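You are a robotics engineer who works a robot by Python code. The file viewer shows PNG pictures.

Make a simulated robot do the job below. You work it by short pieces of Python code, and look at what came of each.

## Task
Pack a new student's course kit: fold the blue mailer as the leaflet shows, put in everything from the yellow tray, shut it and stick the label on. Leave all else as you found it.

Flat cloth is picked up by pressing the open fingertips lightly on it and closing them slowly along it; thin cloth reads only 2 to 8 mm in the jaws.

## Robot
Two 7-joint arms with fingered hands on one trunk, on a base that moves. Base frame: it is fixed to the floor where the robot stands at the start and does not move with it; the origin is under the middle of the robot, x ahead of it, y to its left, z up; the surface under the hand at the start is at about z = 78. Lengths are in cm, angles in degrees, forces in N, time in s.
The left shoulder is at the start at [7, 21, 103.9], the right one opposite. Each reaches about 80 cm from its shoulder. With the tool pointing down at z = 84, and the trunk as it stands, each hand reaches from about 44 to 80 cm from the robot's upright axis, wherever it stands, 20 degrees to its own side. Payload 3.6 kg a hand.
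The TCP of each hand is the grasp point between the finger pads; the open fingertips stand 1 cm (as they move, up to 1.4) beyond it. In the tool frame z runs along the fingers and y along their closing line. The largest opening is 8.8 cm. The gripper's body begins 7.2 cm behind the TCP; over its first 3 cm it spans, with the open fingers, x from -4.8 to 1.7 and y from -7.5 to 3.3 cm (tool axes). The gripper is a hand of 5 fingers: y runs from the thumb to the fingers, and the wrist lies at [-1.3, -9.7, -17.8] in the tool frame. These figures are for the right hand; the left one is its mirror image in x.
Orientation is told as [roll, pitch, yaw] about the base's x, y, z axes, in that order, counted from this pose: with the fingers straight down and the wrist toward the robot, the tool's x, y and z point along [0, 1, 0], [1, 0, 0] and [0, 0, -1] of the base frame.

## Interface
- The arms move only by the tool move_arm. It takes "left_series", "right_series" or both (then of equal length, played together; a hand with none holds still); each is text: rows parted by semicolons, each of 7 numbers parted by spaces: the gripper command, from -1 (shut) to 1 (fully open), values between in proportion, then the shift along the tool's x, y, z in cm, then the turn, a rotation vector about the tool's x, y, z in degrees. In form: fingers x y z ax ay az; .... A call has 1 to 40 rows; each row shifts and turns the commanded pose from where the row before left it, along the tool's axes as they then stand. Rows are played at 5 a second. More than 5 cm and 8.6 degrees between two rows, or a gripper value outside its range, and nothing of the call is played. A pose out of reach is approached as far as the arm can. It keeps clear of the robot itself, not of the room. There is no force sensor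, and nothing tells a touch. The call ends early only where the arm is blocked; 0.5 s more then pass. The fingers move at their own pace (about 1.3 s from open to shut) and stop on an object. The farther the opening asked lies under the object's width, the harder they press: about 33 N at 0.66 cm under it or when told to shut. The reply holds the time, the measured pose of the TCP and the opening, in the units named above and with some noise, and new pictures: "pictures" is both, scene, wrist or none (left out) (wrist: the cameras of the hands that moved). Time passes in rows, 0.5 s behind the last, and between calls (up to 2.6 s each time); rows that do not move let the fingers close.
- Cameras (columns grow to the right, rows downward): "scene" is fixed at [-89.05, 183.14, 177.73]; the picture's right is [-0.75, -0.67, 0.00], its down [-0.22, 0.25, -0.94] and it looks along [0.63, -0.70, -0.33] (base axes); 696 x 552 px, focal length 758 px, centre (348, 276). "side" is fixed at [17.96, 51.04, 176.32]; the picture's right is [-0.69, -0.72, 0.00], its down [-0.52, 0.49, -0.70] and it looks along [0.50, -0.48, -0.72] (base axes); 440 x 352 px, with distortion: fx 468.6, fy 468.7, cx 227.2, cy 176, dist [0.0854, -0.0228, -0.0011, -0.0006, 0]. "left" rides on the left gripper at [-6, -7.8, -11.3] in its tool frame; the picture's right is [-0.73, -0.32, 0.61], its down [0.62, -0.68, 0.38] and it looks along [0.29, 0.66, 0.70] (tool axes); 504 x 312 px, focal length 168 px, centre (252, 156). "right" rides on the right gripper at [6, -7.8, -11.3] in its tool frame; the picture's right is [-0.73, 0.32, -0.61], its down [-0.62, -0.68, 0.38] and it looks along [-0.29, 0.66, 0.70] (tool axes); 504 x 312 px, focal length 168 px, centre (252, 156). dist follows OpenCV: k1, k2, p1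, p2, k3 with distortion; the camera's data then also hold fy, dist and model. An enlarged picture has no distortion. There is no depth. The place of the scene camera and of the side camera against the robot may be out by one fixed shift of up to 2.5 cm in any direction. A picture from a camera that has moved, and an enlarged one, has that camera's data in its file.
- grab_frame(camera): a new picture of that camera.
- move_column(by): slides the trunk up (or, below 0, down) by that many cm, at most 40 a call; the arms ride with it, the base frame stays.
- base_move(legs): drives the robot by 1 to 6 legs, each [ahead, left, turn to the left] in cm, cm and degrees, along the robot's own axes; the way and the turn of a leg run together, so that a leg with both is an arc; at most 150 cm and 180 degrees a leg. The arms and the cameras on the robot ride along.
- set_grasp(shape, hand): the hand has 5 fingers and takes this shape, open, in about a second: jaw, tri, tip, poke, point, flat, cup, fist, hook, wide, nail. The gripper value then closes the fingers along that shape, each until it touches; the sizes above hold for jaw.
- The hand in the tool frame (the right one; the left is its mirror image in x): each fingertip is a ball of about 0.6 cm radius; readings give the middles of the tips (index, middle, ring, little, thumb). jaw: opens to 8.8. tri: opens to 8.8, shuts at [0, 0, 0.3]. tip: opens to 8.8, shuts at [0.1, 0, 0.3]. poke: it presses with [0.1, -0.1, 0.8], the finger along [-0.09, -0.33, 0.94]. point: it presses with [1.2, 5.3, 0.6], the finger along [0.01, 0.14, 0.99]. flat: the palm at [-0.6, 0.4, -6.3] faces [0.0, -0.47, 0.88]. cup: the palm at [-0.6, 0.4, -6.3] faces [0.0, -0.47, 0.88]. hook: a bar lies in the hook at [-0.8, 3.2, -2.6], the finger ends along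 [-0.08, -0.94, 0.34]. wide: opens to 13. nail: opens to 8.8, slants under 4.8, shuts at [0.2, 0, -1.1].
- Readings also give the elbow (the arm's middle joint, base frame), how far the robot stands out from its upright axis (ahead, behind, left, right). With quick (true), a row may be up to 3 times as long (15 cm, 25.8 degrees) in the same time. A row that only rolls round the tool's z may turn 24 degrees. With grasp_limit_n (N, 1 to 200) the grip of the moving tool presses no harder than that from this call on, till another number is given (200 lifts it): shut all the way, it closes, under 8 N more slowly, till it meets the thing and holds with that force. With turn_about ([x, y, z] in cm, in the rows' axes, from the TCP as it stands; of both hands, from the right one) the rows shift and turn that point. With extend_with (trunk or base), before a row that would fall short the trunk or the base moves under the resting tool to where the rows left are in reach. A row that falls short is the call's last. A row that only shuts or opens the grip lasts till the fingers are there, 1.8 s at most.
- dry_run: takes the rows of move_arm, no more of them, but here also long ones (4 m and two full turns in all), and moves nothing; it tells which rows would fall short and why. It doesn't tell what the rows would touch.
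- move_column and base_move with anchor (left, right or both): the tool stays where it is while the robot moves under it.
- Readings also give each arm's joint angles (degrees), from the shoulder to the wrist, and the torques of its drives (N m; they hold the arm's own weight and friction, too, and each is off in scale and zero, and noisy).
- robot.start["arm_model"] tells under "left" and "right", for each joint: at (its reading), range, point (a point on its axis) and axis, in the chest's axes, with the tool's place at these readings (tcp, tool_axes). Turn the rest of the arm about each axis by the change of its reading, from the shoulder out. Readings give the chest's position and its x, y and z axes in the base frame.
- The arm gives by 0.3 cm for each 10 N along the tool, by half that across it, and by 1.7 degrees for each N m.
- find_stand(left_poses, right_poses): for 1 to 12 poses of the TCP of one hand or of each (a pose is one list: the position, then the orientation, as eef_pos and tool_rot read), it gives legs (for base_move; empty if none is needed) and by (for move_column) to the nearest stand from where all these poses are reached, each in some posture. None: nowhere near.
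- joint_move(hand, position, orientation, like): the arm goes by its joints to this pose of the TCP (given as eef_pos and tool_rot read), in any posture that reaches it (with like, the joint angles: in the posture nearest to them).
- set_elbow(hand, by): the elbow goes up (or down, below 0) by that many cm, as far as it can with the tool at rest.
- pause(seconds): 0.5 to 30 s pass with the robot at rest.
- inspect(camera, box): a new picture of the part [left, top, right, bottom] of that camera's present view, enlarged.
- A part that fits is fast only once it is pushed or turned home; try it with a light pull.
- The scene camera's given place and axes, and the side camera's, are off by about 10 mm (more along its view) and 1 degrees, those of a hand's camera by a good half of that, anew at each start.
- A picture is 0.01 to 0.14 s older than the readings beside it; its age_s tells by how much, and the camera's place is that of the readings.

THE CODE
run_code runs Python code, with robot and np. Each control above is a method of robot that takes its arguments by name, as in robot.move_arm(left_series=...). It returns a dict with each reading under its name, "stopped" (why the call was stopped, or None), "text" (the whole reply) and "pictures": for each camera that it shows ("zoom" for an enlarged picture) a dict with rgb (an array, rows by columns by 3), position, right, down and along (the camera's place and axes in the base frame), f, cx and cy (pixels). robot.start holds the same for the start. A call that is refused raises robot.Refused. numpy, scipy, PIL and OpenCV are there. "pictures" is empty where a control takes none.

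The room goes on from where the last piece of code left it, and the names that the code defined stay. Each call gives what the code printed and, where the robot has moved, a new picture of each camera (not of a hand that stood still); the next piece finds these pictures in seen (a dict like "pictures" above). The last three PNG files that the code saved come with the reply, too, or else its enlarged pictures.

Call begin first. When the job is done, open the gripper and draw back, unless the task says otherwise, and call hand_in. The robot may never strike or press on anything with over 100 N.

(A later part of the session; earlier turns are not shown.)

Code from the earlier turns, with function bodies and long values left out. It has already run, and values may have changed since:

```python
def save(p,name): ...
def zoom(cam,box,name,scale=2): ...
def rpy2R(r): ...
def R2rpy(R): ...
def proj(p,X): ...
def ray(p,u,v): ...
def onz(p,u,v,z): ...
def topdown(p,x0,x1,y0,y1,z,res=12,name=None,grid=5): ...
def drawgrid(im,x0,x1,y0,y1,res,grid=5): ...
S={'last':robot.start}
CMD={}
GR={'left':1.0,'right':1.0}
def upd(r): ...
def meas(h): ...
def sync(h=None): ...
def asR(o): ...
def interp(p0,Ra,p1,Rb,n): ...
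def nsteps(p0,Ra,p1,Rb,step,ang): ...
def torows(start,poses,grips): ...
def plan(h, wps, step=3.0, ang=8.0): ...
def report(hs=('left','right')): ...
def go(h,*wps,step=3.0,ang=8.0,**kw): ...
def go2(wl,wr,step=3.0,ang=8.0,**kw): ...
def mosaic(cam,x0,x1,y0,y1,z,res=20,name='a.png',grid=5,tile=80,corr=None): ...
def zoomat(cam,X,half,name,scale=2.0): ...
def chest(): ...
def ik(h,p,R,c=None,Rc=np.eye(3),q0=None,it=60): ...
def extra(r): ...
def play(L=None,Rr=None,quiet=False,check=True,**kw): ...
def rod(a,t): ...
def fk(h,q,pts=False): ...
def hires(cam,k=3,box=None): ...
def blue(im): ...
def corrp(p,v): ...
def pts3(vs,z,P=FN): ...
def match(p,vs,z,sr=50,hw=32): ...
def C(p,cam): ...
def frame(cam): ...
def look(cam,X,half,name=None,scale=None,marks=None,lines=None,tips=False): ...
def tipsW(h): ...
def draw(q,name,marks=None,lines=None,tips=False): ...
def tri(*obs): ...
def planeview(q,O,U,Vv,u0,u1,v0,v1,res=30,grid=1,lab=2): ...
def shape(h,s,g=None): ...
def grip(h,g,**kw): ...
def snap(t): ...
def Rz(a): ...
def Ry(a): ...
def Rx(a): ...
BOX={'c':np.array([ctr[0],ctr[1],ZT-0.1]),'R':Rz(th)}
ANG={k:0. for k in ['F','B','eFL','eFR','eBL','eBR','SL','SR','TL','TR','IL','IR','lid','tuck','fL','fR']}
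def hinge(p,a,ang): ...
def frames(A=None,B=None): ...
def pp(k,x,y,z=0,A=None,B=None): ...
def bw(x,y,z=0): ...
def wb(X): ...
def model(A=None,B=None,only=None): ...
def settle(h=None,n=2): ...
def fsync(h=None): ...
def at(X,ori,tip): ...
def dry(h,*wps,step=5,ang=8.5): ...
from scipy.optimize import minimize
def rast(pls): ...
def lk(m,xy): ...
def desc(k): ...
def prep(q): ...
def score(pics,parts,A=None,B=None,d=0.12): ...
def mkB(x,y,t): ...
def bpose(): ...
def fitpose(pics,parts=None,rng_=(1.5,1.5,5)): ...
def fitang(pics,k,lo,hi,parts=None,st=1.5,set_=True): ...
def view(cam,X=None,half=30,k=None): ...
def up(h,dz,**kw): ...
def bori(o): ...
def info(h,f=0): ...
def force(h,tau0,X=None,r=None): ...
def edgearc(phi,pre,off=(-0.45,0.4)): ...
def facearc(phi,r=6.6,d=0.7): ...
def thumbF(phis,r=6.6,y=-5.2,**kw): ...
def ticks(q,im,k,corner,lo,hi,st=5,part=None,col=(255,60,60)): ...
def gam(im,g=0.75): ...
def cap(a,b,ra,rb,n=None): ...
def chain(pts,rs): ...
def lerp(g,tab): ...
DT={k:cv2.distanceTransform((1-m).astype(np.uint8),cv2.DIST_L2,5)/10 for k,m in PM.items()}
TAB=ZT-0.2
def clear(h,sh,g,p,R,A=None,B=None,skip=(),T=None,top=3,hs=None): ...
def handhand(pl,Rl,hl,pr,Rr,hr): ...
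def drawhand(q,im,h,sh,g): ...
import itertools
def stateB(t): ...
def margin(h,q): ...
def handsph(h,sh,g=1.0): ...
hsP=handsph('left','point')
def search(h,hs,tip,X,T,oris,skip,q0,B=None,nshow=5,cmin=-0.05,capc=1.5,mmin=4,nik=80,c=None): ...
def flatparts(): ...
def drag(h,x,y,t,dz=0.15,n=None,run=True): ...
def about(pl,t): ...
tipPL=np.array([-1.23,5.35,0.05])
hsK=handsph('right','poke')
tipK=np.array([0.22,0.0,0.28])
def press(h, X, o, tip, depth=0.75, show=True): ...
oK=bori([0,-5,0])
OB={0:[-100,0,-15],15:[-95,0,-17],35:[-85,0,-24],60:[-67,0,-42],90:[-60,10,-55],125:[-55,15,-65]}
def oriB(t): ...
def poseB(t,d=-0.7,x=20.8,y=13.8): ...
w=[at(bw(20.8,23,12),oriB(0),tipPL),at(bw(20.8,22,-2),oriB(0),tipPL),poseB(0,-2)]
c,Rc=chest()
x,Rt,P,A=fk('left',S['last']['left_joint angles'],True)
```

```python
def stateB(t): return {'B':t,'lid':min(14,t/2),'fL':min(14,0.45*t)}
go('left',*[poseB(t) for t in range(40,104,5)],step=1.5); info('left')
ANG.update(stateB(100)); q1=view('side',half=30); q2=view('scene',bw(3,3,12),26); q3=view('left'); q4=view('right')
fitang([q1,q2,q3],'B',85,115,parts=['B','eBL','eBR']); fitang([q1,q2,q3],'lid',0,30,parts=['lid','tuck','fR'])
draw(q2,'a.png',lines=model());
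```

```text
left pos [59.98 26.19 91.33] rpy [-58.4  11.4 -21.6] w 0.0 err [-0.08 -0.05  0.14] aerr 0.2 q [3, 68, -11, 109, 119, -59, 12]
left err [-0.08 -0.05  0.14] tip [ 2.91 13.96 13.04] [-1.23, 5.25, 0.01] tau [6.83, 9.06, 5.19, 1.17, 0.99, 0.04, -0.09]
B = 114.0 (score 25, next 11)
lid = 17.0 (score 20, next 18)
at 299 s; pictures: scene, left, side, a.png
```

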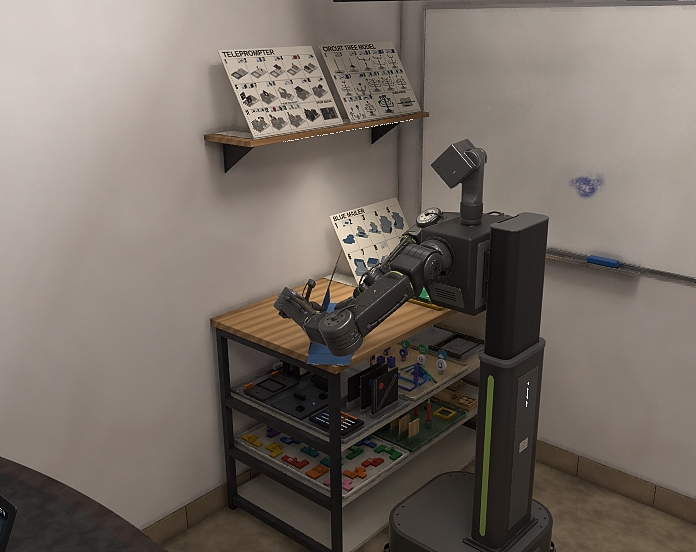

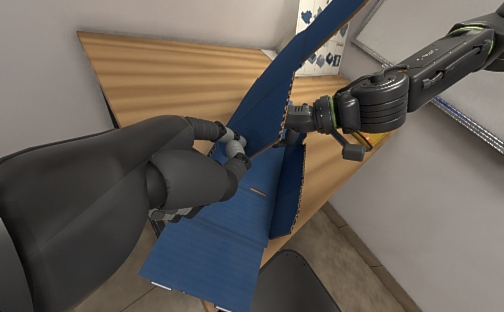

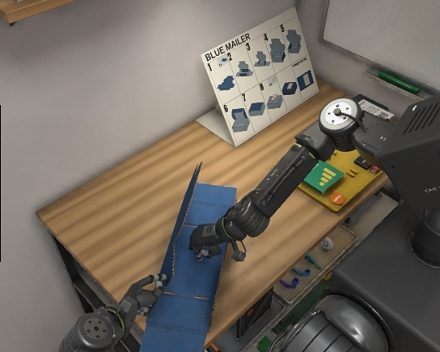

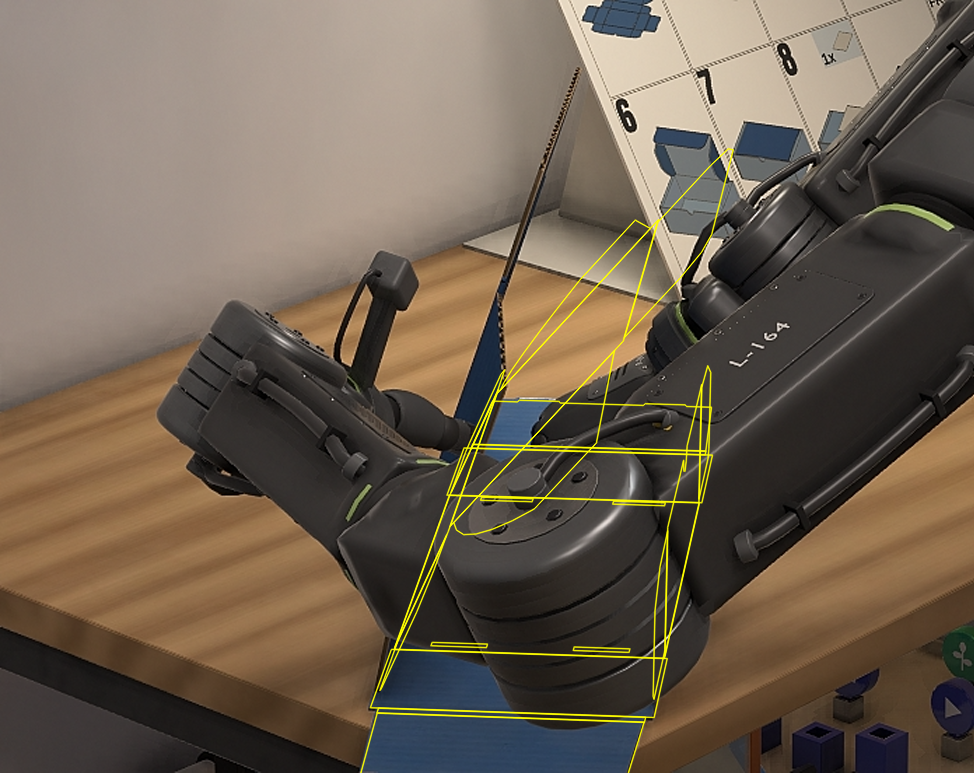

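```python
ANG.update({'B':99,'lid':11,'fL':12})
def fit2(pics,keys,parts,rad=8,d=0.2):
    v=np.array([ANG[k] for k in keys],float)
    for dd,r_ in [(d*2,rad),(0.12,rad/3)]:
        f=lambda w:-score(pics,parts,dict(zip(keys,w)),None,dd)
        s=minimize(f,v,method='Nelder-Mead',options=dict(initial_simplex=np.vstack([v,v+np.eye(len(v))*r_/2]),xatol=0.2,fatol=0.1,maxfev=60*len(v))); v=s.x
    ANG.update({k:round(float(a),1) for k,a in zip(keys,v)}); print({k:ANG[k] for k in keys},'score %.0f'%-s.fun)
fit2([q3,q4],['B','lid','fL'],desc('B'),rad=5)
save(np.vstack([draw(q3,None,lines=model()),draw(q4,None,lines=model())]),'a.png')
for pit,x in [(-5,-1.3),(-10,-1.3),(-14,-1.3),(-18,-1.3)]:
    print(pit,clear('right','poke',1,*at(bw(x,0,0.7),bori([0,pit,0]),tipK),A={'B':123,'lid':11},skip=[('t0 f0','floor'),('t0 f0','table')],top=4))
```

```text
{'B': 103.6, 'lid': 4.1, 'fL': 14.5} score 56
-5 [(-1.75, 'wrist', 'tuck'), (-0.75, 'palm', 'lid'), (1.21, 'f1', 'B'), (1.55, 'palm', 'F')]
-10 [(-0.36, 'palm', 'lid'), (0.02, 'wrist', 'tuck'), (0.9, 'palm', 'F'), (1.57, 'f1', 'B')]
-14 [(-0.02, 'palm', 'lid'), (0.44, 'palm', 'F'), (1.45, 'wrist', 'tuck'), (1.83, 'f1', 'B')]
-18 [(0.03, 'palm', 'F'), (0.35, 'palm', 'lid'), (2.05, 'f1', 'B'), (2.13, 'f4', 'floor')]
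at 299 s; pictures: a.png
```

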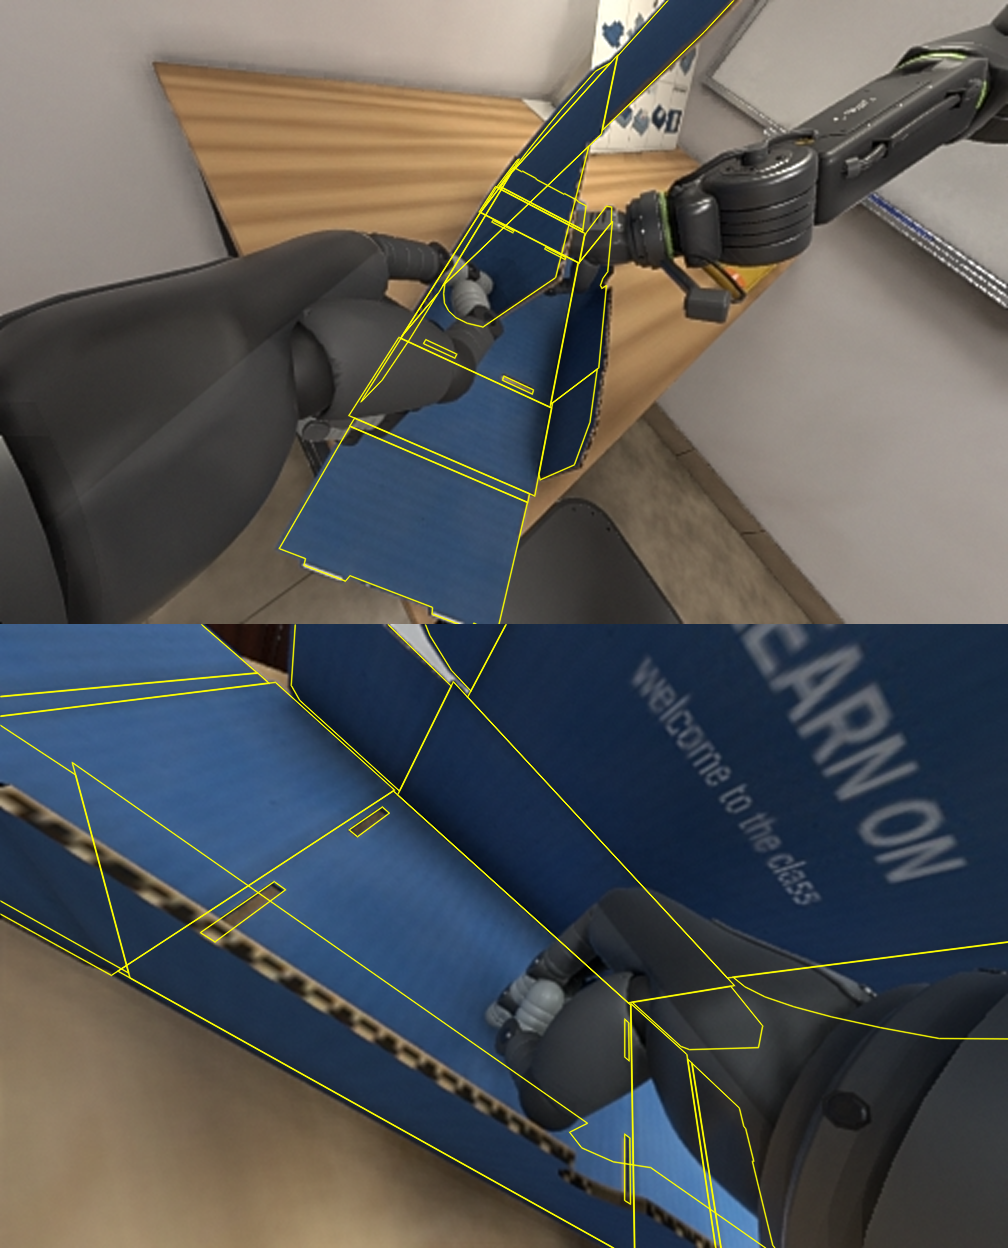

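```python
fitang([q3,q4],'F',70,95)
oK=bori([0,-13,0]); go('right',at(bw(-1.35,0,-0.3),oK,tipK),ang=2,quiet=True); info('right')
tipnow=CMD['left'][0]+CMD['left'][1]@tipPL; locB=(np.linalg.inv(frames()['B'])@np.r_[tipnow,1])[:3]; print(locB)
def poseB2(t): return at(pp('B',*locB,A={'B':t}),oriB(min(t,125)),tipPL)
go('left',*[poseB2(t) for t in [107,111,115,119,122]],step=1.0); info('left')
ANG['B']=122; q3=view('left'); q4=view('right'); fit2([q3,q4],['B','lid','fL'],desc('B'),rad=5)
save(np.vstack([draw(q3,None,lines=model()),draw(q4,None,lines=model())]),'a.png')
```

```text
F = 86.5 (score 40, next 30)
right err [-0.39 -0.17  0.83] tip [-1.5  -0.    0.61] [0.12, 0.28, 0.26] tau [6.38, -0.45, 0.37, -1.56, 1.13, 0.18, -0.02]
[20.63 13.85  0.98]
left pos [57.3  24.45 89.71] rpy [-55.4  14.7 -27.8] w 0.0 err [-0.02 -0.06  0.14] aerr 0.2 q [6, 68, -16, 113, 114, -63, 13]
left err [-0.02 -0.06  0.14] tip [-0.87 13.85 10.99] [-1.18, 5.33, 0.06] tau [6.31, 8.57, 4.7, 1.87, 0.87, 0.01, -0.04]
{'B': 119.9, 'lid': 6.7, 'fL': 15.7} score 84
at 302 s; pictures: scene, right, left, side, a.png
```

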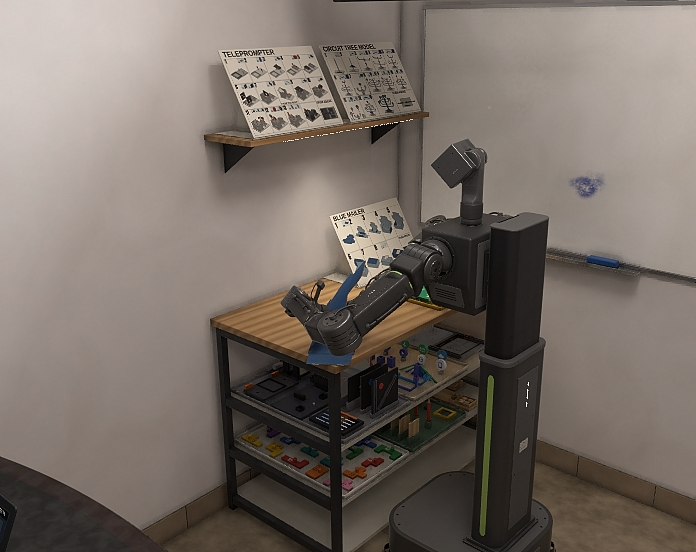

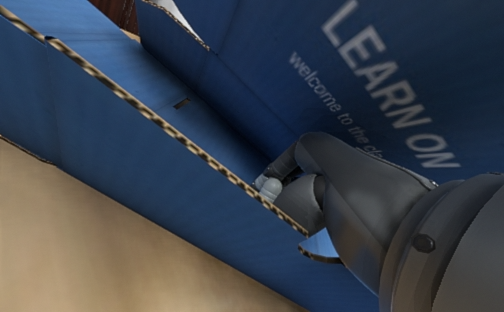

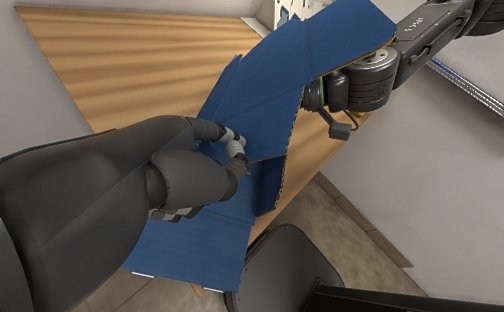

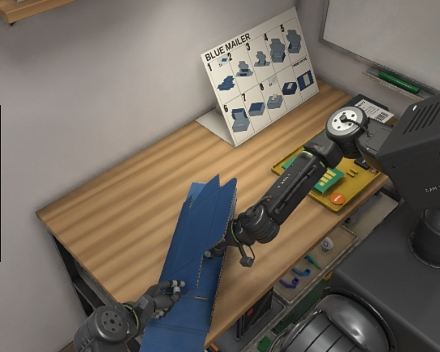

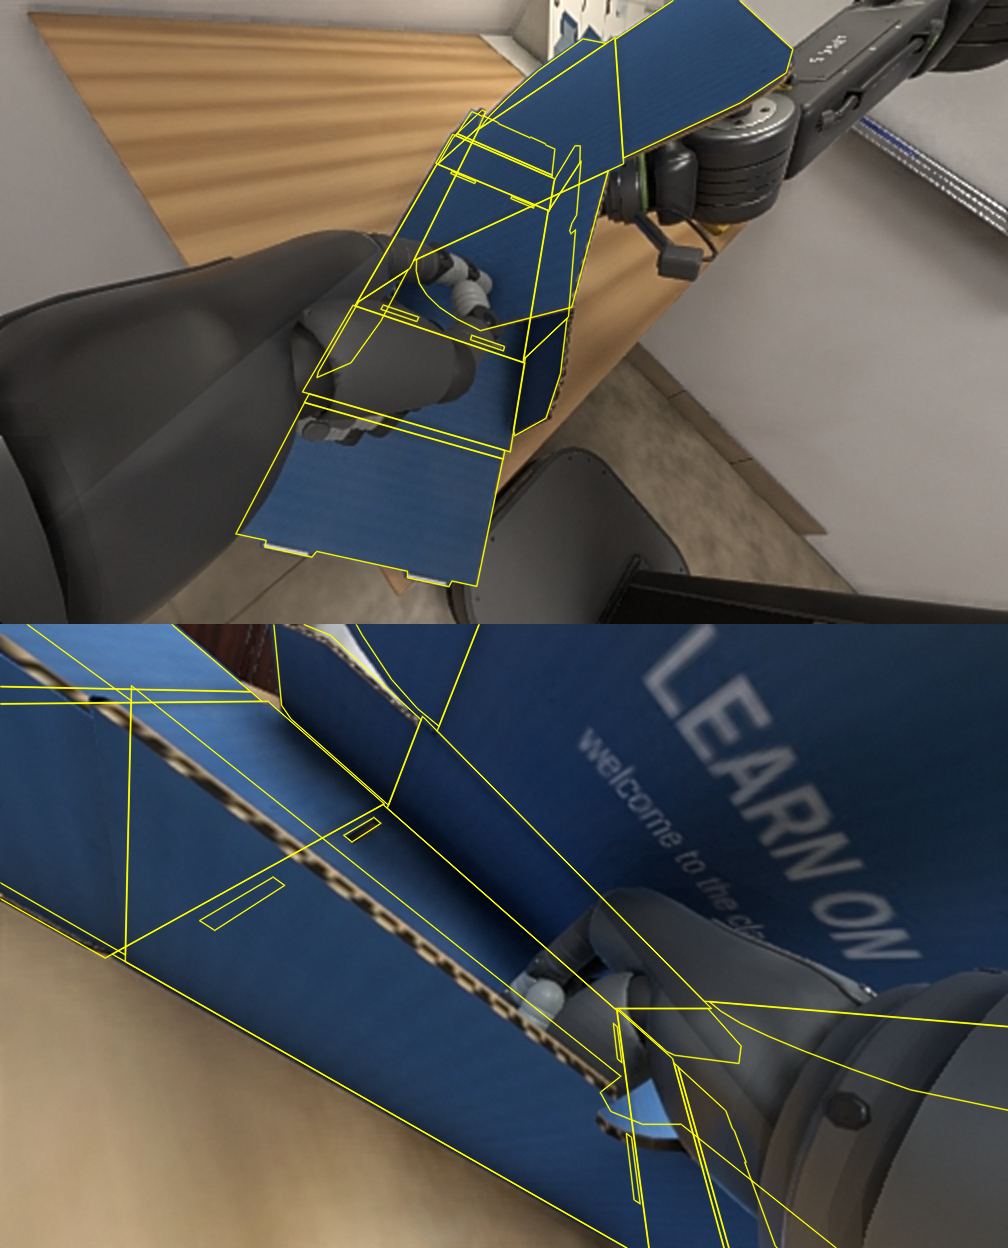

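```python
go('left',*[poseB2(t) for t in [124,126]],step=1.0,quiet=True)
q3=view('left'); q4=view('right'); ANG['B']=123; fit2([q3,q4],['B','lid','fL'],desc('B'),rad=4)
go('left',*[poseB2(t) for t in [120,112,104,96,88,80,72]],step=1.5,quiet=True)
ANG.update({'B':89,'lid':0,'fL':0}); q3=view('left'); q4=view('right'); q1=view('side',half=30); fit2([q3,q4,q1],['B','lid','fL'],desc('B'),rad=5)
save(np.vstack([draw(q3,None,lines=model()),draw(q4,None,lines=model())]),'a.png')
```

```text
{'B': 123.6, 'lid': 7.5, 'fL': 14.7} score 102
{'B': 83.6, 'lid': 3.7, 'fL': 4.9} score 111
at 307 s; pictures: scene, left, side, a.png
```

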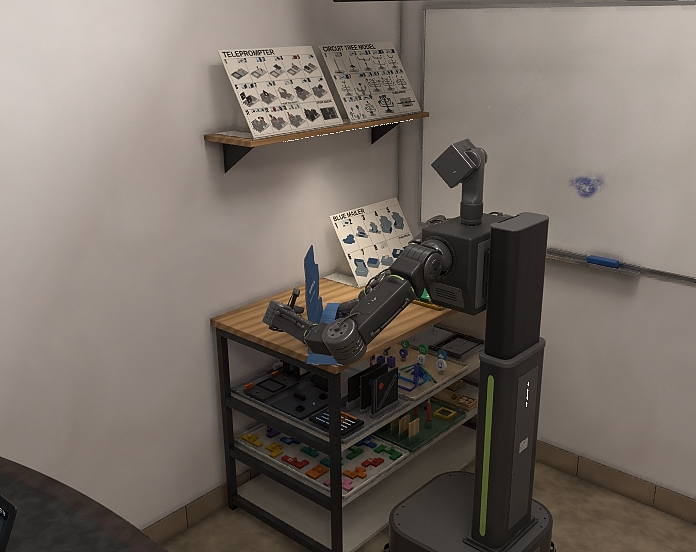

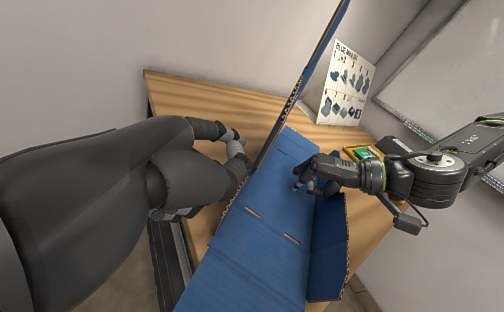

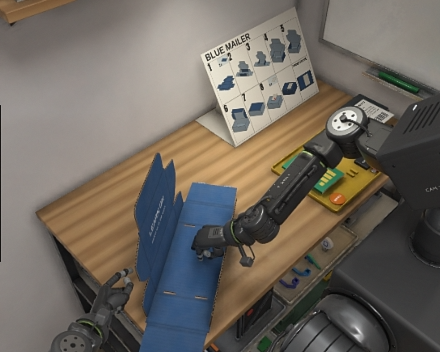

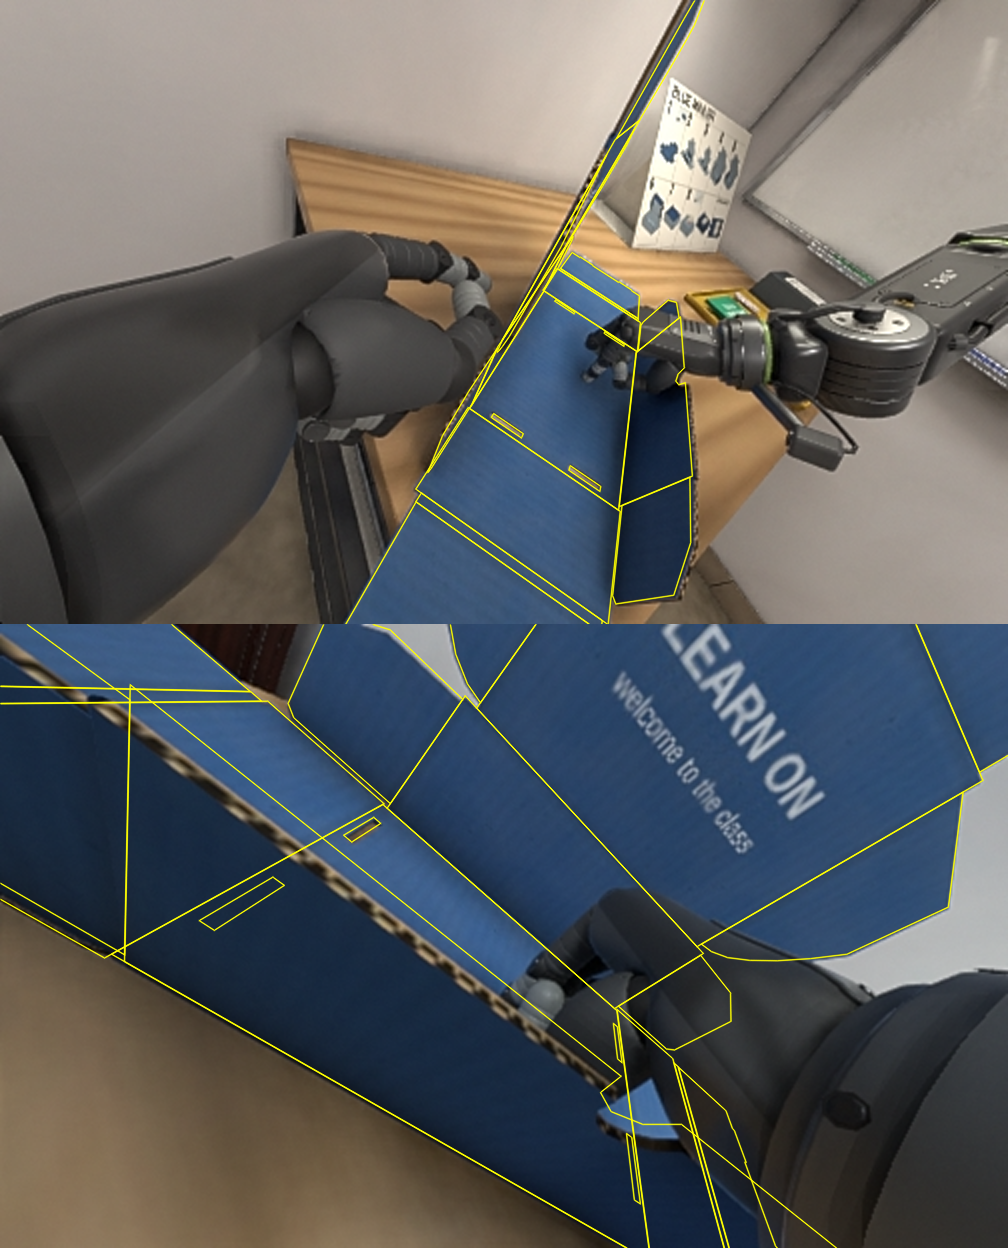

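```python
ANG['F']=85
oK=bori([0,-19,0]); go('right',at(bw(-1.45,0,-0.3),oK,tipK),ang=2,quiet=True); info('right')
print(clear('right','poke',1,*meas('right'),A={'B':129,'lid':8},skip=[('t0 f0','floor'),('t0 f0','table')],top=4))
go('left',*[poseB2(t) for t in [80,88,96,104,112,120,126,131.5]],step=1.5,quiet=True); upd(robot.pause(seconds=2))
ANG.update({'B':128,'lid':8,'fL':15}); q3=view('left'); q4=view('right'); fit2([q3,q4],['B','lid','fL'],desc('B'),rad=4)
go('left',*[poseB2(t) for t in [126,120,112,104,96,88,80,76]],step=1.0,quiet=True)
ANG.update({'B':88,'lid':3,'fL':4}); q3=view('left'); q4=view('right'); q1=view('side',half=30); fit2([q3,q4,q1],['B','lid','fL'],desc('B'),rad=5)
upd(robot.pause(seconds=10)); q3=view('left'); q4=view('right'); q1=view('side',half=30); fit2([q3,q4,q1],['B','lid','fL'],desc('B'),rad=3)
save(draw(q4,None,lines=model()),'a.png')
```

```text
right err [-0.28 -0.23  0.66] tip [-1.39 -0.05  0.32] [0.19, 0.39, 0.45] tau [7.06, 0.18, 0.58, -1.23, 1.19, -0.01, -0.05]
[(-0.41, 'palm', 'F'), (0.08, 'palm', 'lid'), (1.74, 'f4', 'floor'), (1.94, 'f4', 'table')]
{'B': 129.6, 'lid': 7.7, 'fL': 13.5} score 112
{'B': 102.3, 'lid': -0.3, 'fL': 2.7} score 115
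{'B': 103.0, 'lid': -1.2, 'fL': 2.1} score 104
at 327 s; pictures: scene, right, left, side, a.png
```

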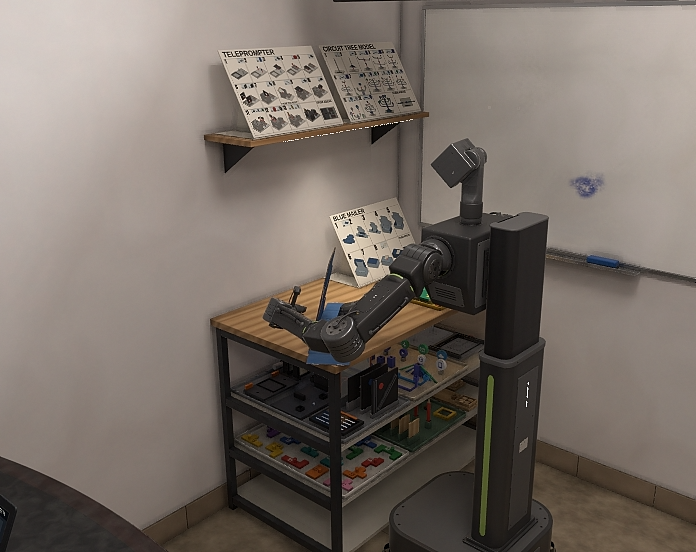

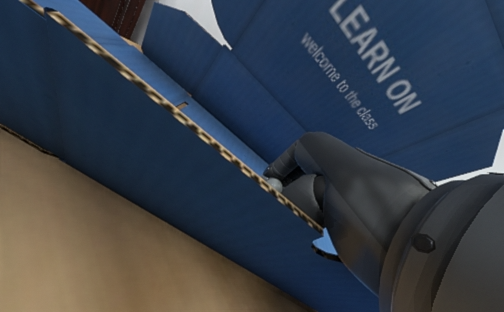

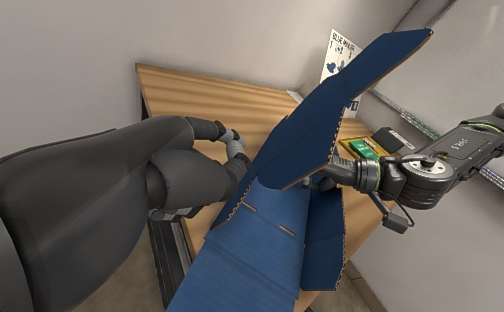

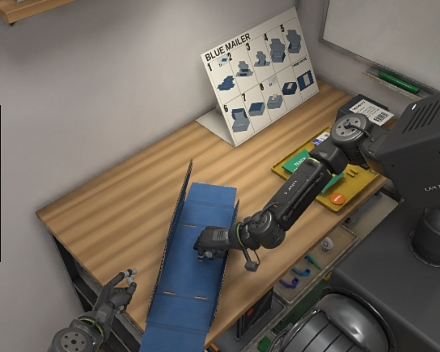

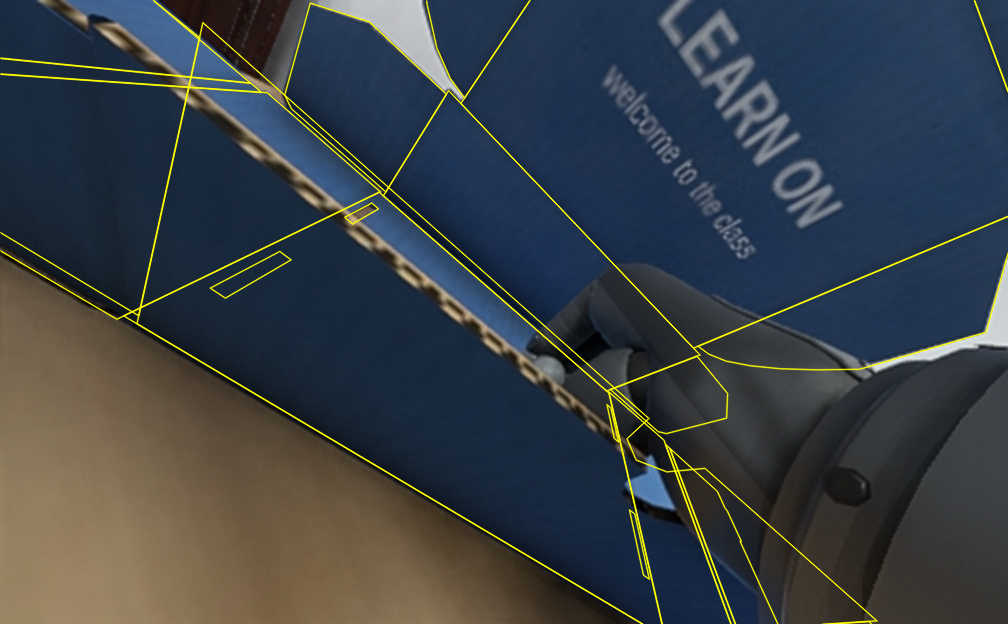

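```python
ANG.update({'B':102.5,'lid':-0.5,'fL':2.5})
oK=bori([0,-5,0]); go('right',at(bw(-1.3,0,-0.2),oK,tipK),ang=3,quiet=True)
for t in [102,70]:
    T=frames({'B':t,'lid':-5,'fL':-8}); X=(T['fL']@[21.5,13.5,0.7,1])[:3]; print(t,X)
    search('left',hsP,tipPL,X,T,list(itertools.product([-80,-60,-40],[-30,-15,0,15],[-45,-30,-15,0])),[('t0','fL')],S['last']['left_joint angles'],nshow=4,capc=0.6)
print(R2rpy(BOX['R'].T@CMD['left'][1]))
```

```text
102 [66.32 24.3  92.39]
 n 25 14
    (-80, -30, 0) [(0.27, 'f0', 'fL'), (2.42, 'wrist', 'table')] [-26.   4.  11. 120. 112. -25. -40.]
    (-80, -30, -15) [(0.1, 'f0', 'fL'), (2.42, 'wrist', 'table')] [-23.  18.  11. 114. 124. -35. -39.]
    (-80, -15, 0) [(0.27, 'f0', 'fL'), (3.0, 't0', 'lid')] [-26.  50. -17. 129. 105.  25.   1.]
    (-60, -30, 0) [(0.35, 'f0', 'fL'), (3.0, 't0', 'lid')] [-17.  59. -31. 133. 120.  44. -33.]
70 [72.66 28.95 91.59]
 n 35 33
    (-60, -30, 0) [(0.4, 'f0', 'fL'), (3.0, 't0', 'lid')] [ -6.  62. -32. 121. 122.  37. -23.]
    (-40, -30, -30) [(0.3, 'f0', 'fL'), (3.0, 't0', 'lid')] [-17.  50.   3. 118.  69. -18.  14.]
    (-40, -30, 0) [(0.53, 'f0', 'fL'), (3.0, 't0', 'lid')] [-15.  17.   1. 131.  -6. -40.  57.]
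    (-40, -30, -15) [(0.43, 'f0', 'fL'), (3.0, 't0', 'lid')] [-17.  31.   6. 126.  26. -30.  42.]
[-63.27   5.33 -48.93]
at 329 s; pictures: scene, right, side
```

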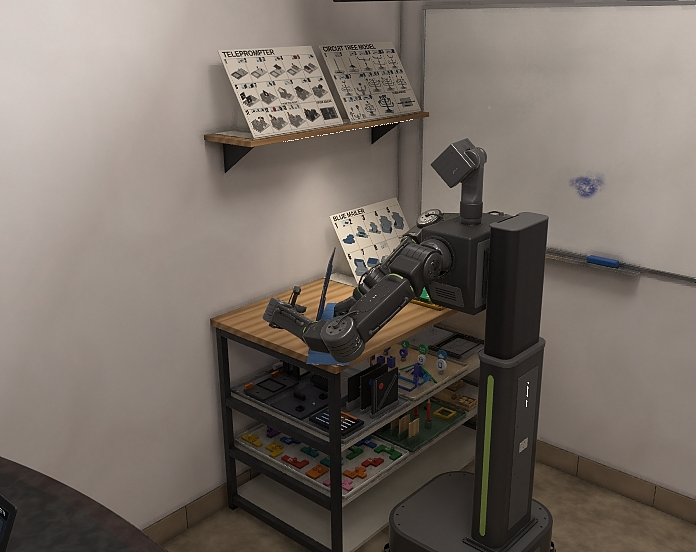

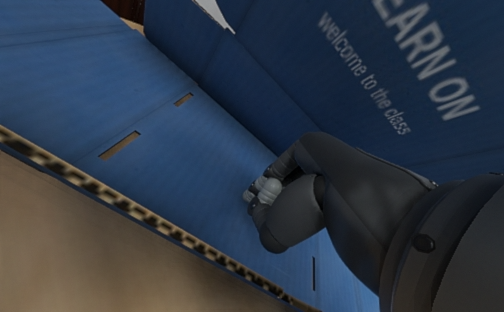

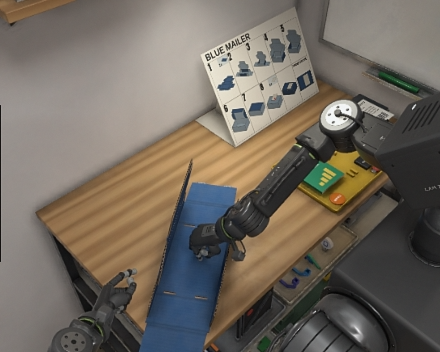

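```python
SH={'left':'point','right':'poke'}
_shape=shape
def shape(h,s,g=None): _shape(h,s,g); SH[h]=s
OBST={'table':([52.5,-75,70],[113,31.2,TAB]),'tray':([55,-54.5,70],[80.3,-25.3,TAB+3.2]),'leaf':([94,-62,70],[113,-25.3,106]),'disp':([66,-68,70],[81,-54.5,86])}
def clear(h,sh,g,p,R,A=None,B=None,skip=(),T=None,top=3,hs=None):
    s,names=hs or handsph(h,sh,g); X=p+s[:,:3]@R.T; T=T or frames(A,B); out=[]
    for k,t in list(T.items())+list(OBST.items()):
        if k in OBST:
            e=np.maximum(np.array(t[0])-X,X-np.array(t[1])); d=np.linalg.norm(np.maximum(e,0),axis=1)+np.minimum(e.max(1),0)-s[:,3]
        else:
            l=(X-t[:3,3])@t[:3,:3]; c=np.clip(l[:,:2],-39.9,39.8); ij=np.round((c+40)*10).astype(int)
            d=np.hypot(DT[k][ij[:,1],ij[:,0]]+np.linalg.norm(l[:,:2]-c,axis=1),l[:,2])-0.1-s[:,3]
        for a,b in skip:
            if k in b.split() or b=='*': d=np.where(np.isin(names,a.split()) if a!='*' else True,99,d)
        i=d.argmin(); out.append((round(float(d[i]),2),str(names[i]),k))
    return sorted(out)[:top]
def other(h): return 'left' if h=='right' else 'right'
def pathcheck(h,*wps,skip=(),A=None):
    ps,gs=plan(h,wps,0.7,4); T=frames(A); o=other(h); ho=handsph(o,SH[o],GR[o]); best=(99,); hh=(99,); cache={}
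    for i,((p,R),g) in enumerate(zip(ps,gs)):
        g=round(g,1); hs=cache.setdefault(g,None) or handsph(h,SH[h],g); cache[g]=hs
        c=clear(h,None,None,p,R,T=T,skip=skip,hs=hs)[0]+('%d/%d'%(i+1,len(ps)),); best=min(best,c)
        if i%3==0 or i==len(ps)-1: hh=min(hh,handhand(p,R,hs,*CMD[o],ho))
    print('path',h,best,'other hand',hh); return best[0],hh[0]
def safe(h,*wps,skip=(),cmin=0.2,step=2.5,ang=8,A=None,quiet=True,**kw):
    c,hh=pathcheck(h,*wps,skip=skip,A=A)
    if c<cmin or hh<1.0: raise RuntimeError('path too tight')
    if not dry(h,*wps): raise RuntimeError('out of reach')
    return go(h,*wps,step=step,ang=ang,quiet=quiet,**kw)
oP=bori([-58,-8,-12])
def poseBk(t,y=13.5,d=0.9): return at(pp('B',21.5,y,d,A={'B':t}),oP,tipPL)
p,R=CMD['left']
safe('left',(p+BOX['R']@[1,5.5,1],R),at(pp('B',21.5,20,0,A={'B':100}),oP,tipPL),poseBk(108,20),poseBk(107))
def measB(): 
    q3=view('left'); q4=view('right'); fit2([q3,q4],['B','lid','fL'],desc('B'),rad=8); return q4
go('left',*[poseBk(t) for t in [100,92,84,76,70]],step=1.0,quiet=True); ANG.update({'B':75,'lid':-5,'fL':-8}); measB()
go('left',*[poseBk(t) for t in [76,84,92,100,105]],step=1.0,quiet=True); ANG.update({'B':93,'lid':-2,'fL':0}); q4=measB(); save(draw(q4,None,lines=model()),'a.png')
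```

```text
path left (1.19, 'f0', 'fL', '34/36') other hand (12.4, 'f4', 'cam')
dry left 10 ok
{'B': 68.8, 'lid': 2.3, 'fL': -8.1} score 146
{'B': 77.7, 'lid': 6.4, 'fL': 5.8} score 115
at 339 s; pictures: scene, left, side, a.png
```

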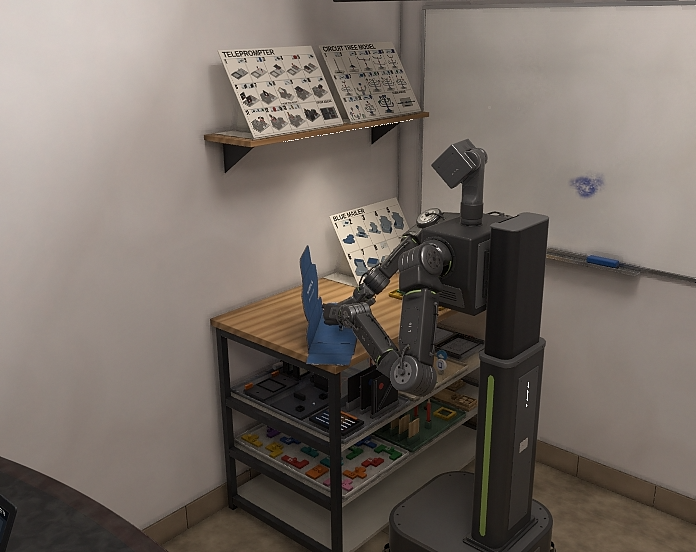

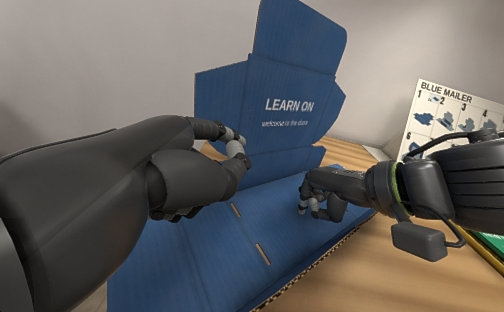

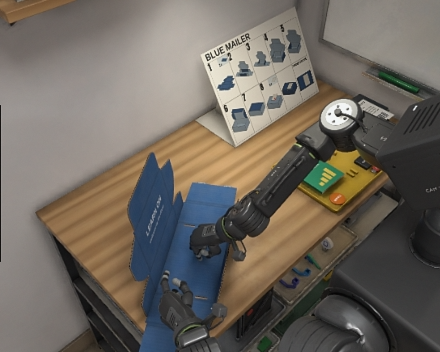

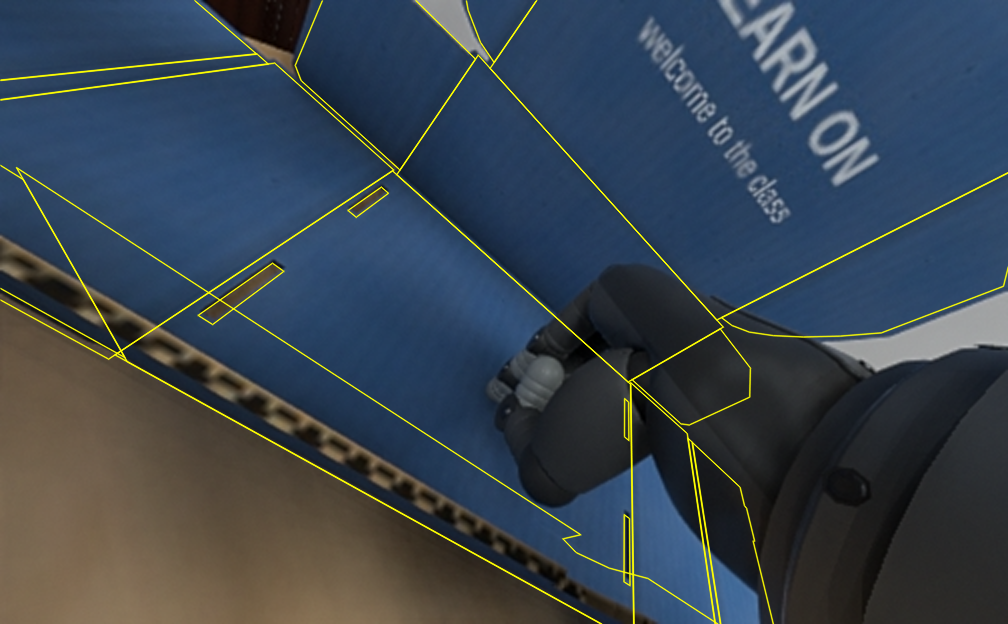

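```python
fitang([q4],'F',70,90)
print(S['last']['left_joint angles'],S['last']['left_elbow'])
safe('left',poseBk(105,21),at(pp('B',21.5,22,0,A={'B':85}),oriB(70),tipPL),(poseB2(68)[0]+BOX['R']@[0,7,0],poseB2(68)[1]),poseB2(68))
def bendB(t,hold=0.5,back=76):
    go('left',*[poseB2(a) for a in list(np.arange(76,t,8))+[t]],step=1.3,quiet=True); upd(robot.pause(seconds=hold))
    ANG.update({'B':t-2,'lid':8,'fL':15}); measB()
    go('left',*[poseB2(a) for a in list(np.arange(t-4,back,-8))+[back]],step=1.0,quiet=True)
    ANG.update({'B':t-28,'lid':4,'fL':5}); return measB()
q4=bendB(112); q4=bendB(118); save(draw(q4,None,lines=model()),'a.png')
```

```text
F = 91.0 (score 10, next 6)
[-29.7, 30.6, 7.5, 142.4, 33.5, -39.2, 61.7] [16.63, 39.67, 90.24]
path left (1.65, 't0', 'fL', '38/38') other hand (13.2, 'f4', 'cam')
dry left 10 ok
{'B': 115.9, 'lid': 1.2, 'fL': 22.8} score 61
{'B': 98.9, 'lid': -0.1, 'fL': 16.7} score 69
{'B': 120.5, 'lid': 2.1, 'fL': 5.8} score 81
{'B': 99.7, 'lid': -0.4, 'fL': 8.2} score 67
at 354 s; pictures: scene, left, side, a.png
```

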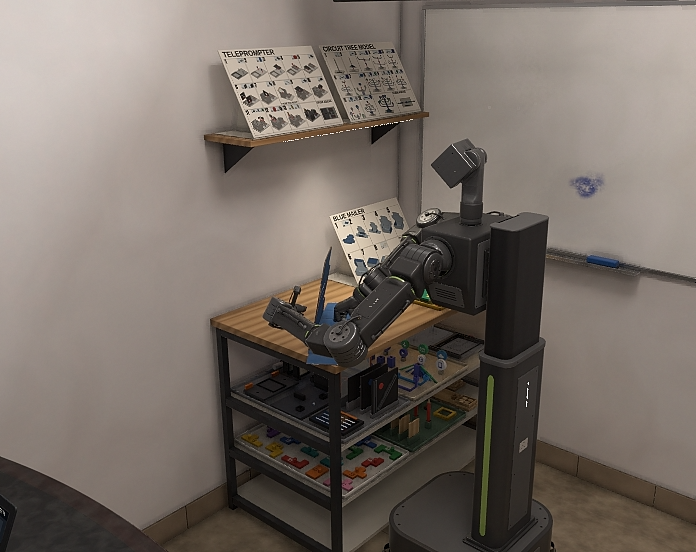

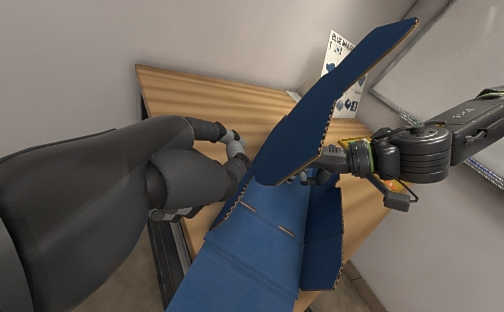

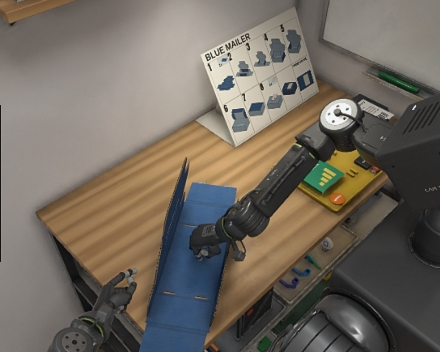

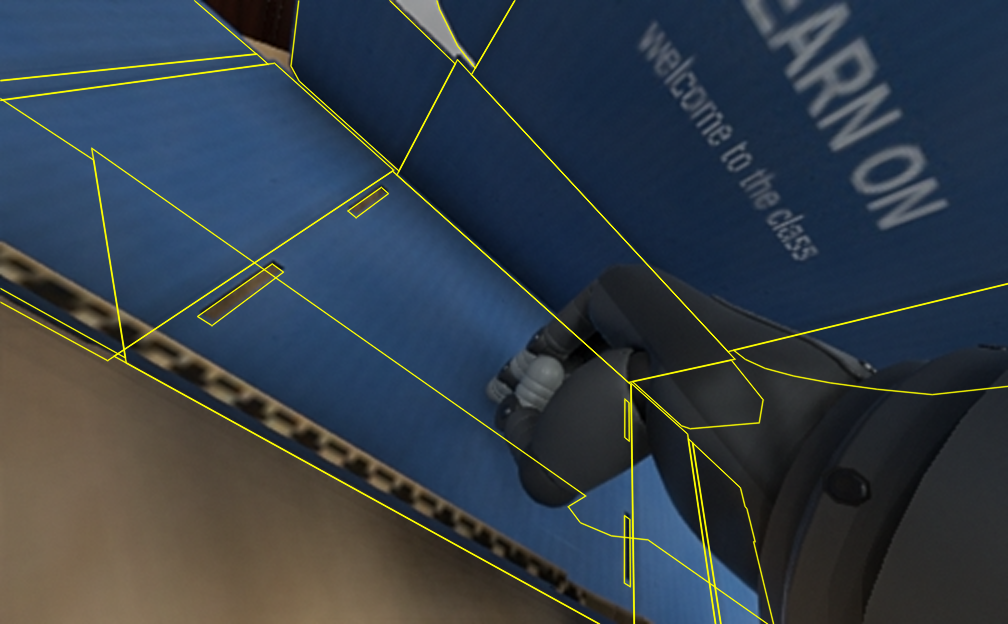

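```python
ANG['F']=78
p,R=CMD['left']
safe('left',(p+BOX['R']@[1,5.5,1],R),at(pp('B',21.5,20.5,0,A={'B':100}),oP,tipPL),poseBk(106,20.5),poseBk(105))
go('left',*[poseBk(t) for t in [100,96,93,91.5]],step=0.5,quiet=True); go('left',poseBk(102),quiet=True)
ANG.update({'B':91,'lid':0,'fL':6}); q4=measB()
q2=view('scene',bw(0,3,10),24); im=ticks(q2,gam(draw(q2,None,lines=model())),'F',(-12.65,17.2),60,100,part='eFL'); save(im,'a.png')
```

```text
path left (0.76, 'f0', 'fL', '34/36') other hand (12.7, 'f4', 'cam')
dry left 10 ok
{'B': 86.3, 'lid': 6.2, 'fL': 8.7} score 90
at 360 s; pictures: scene, left, side, a.png
```

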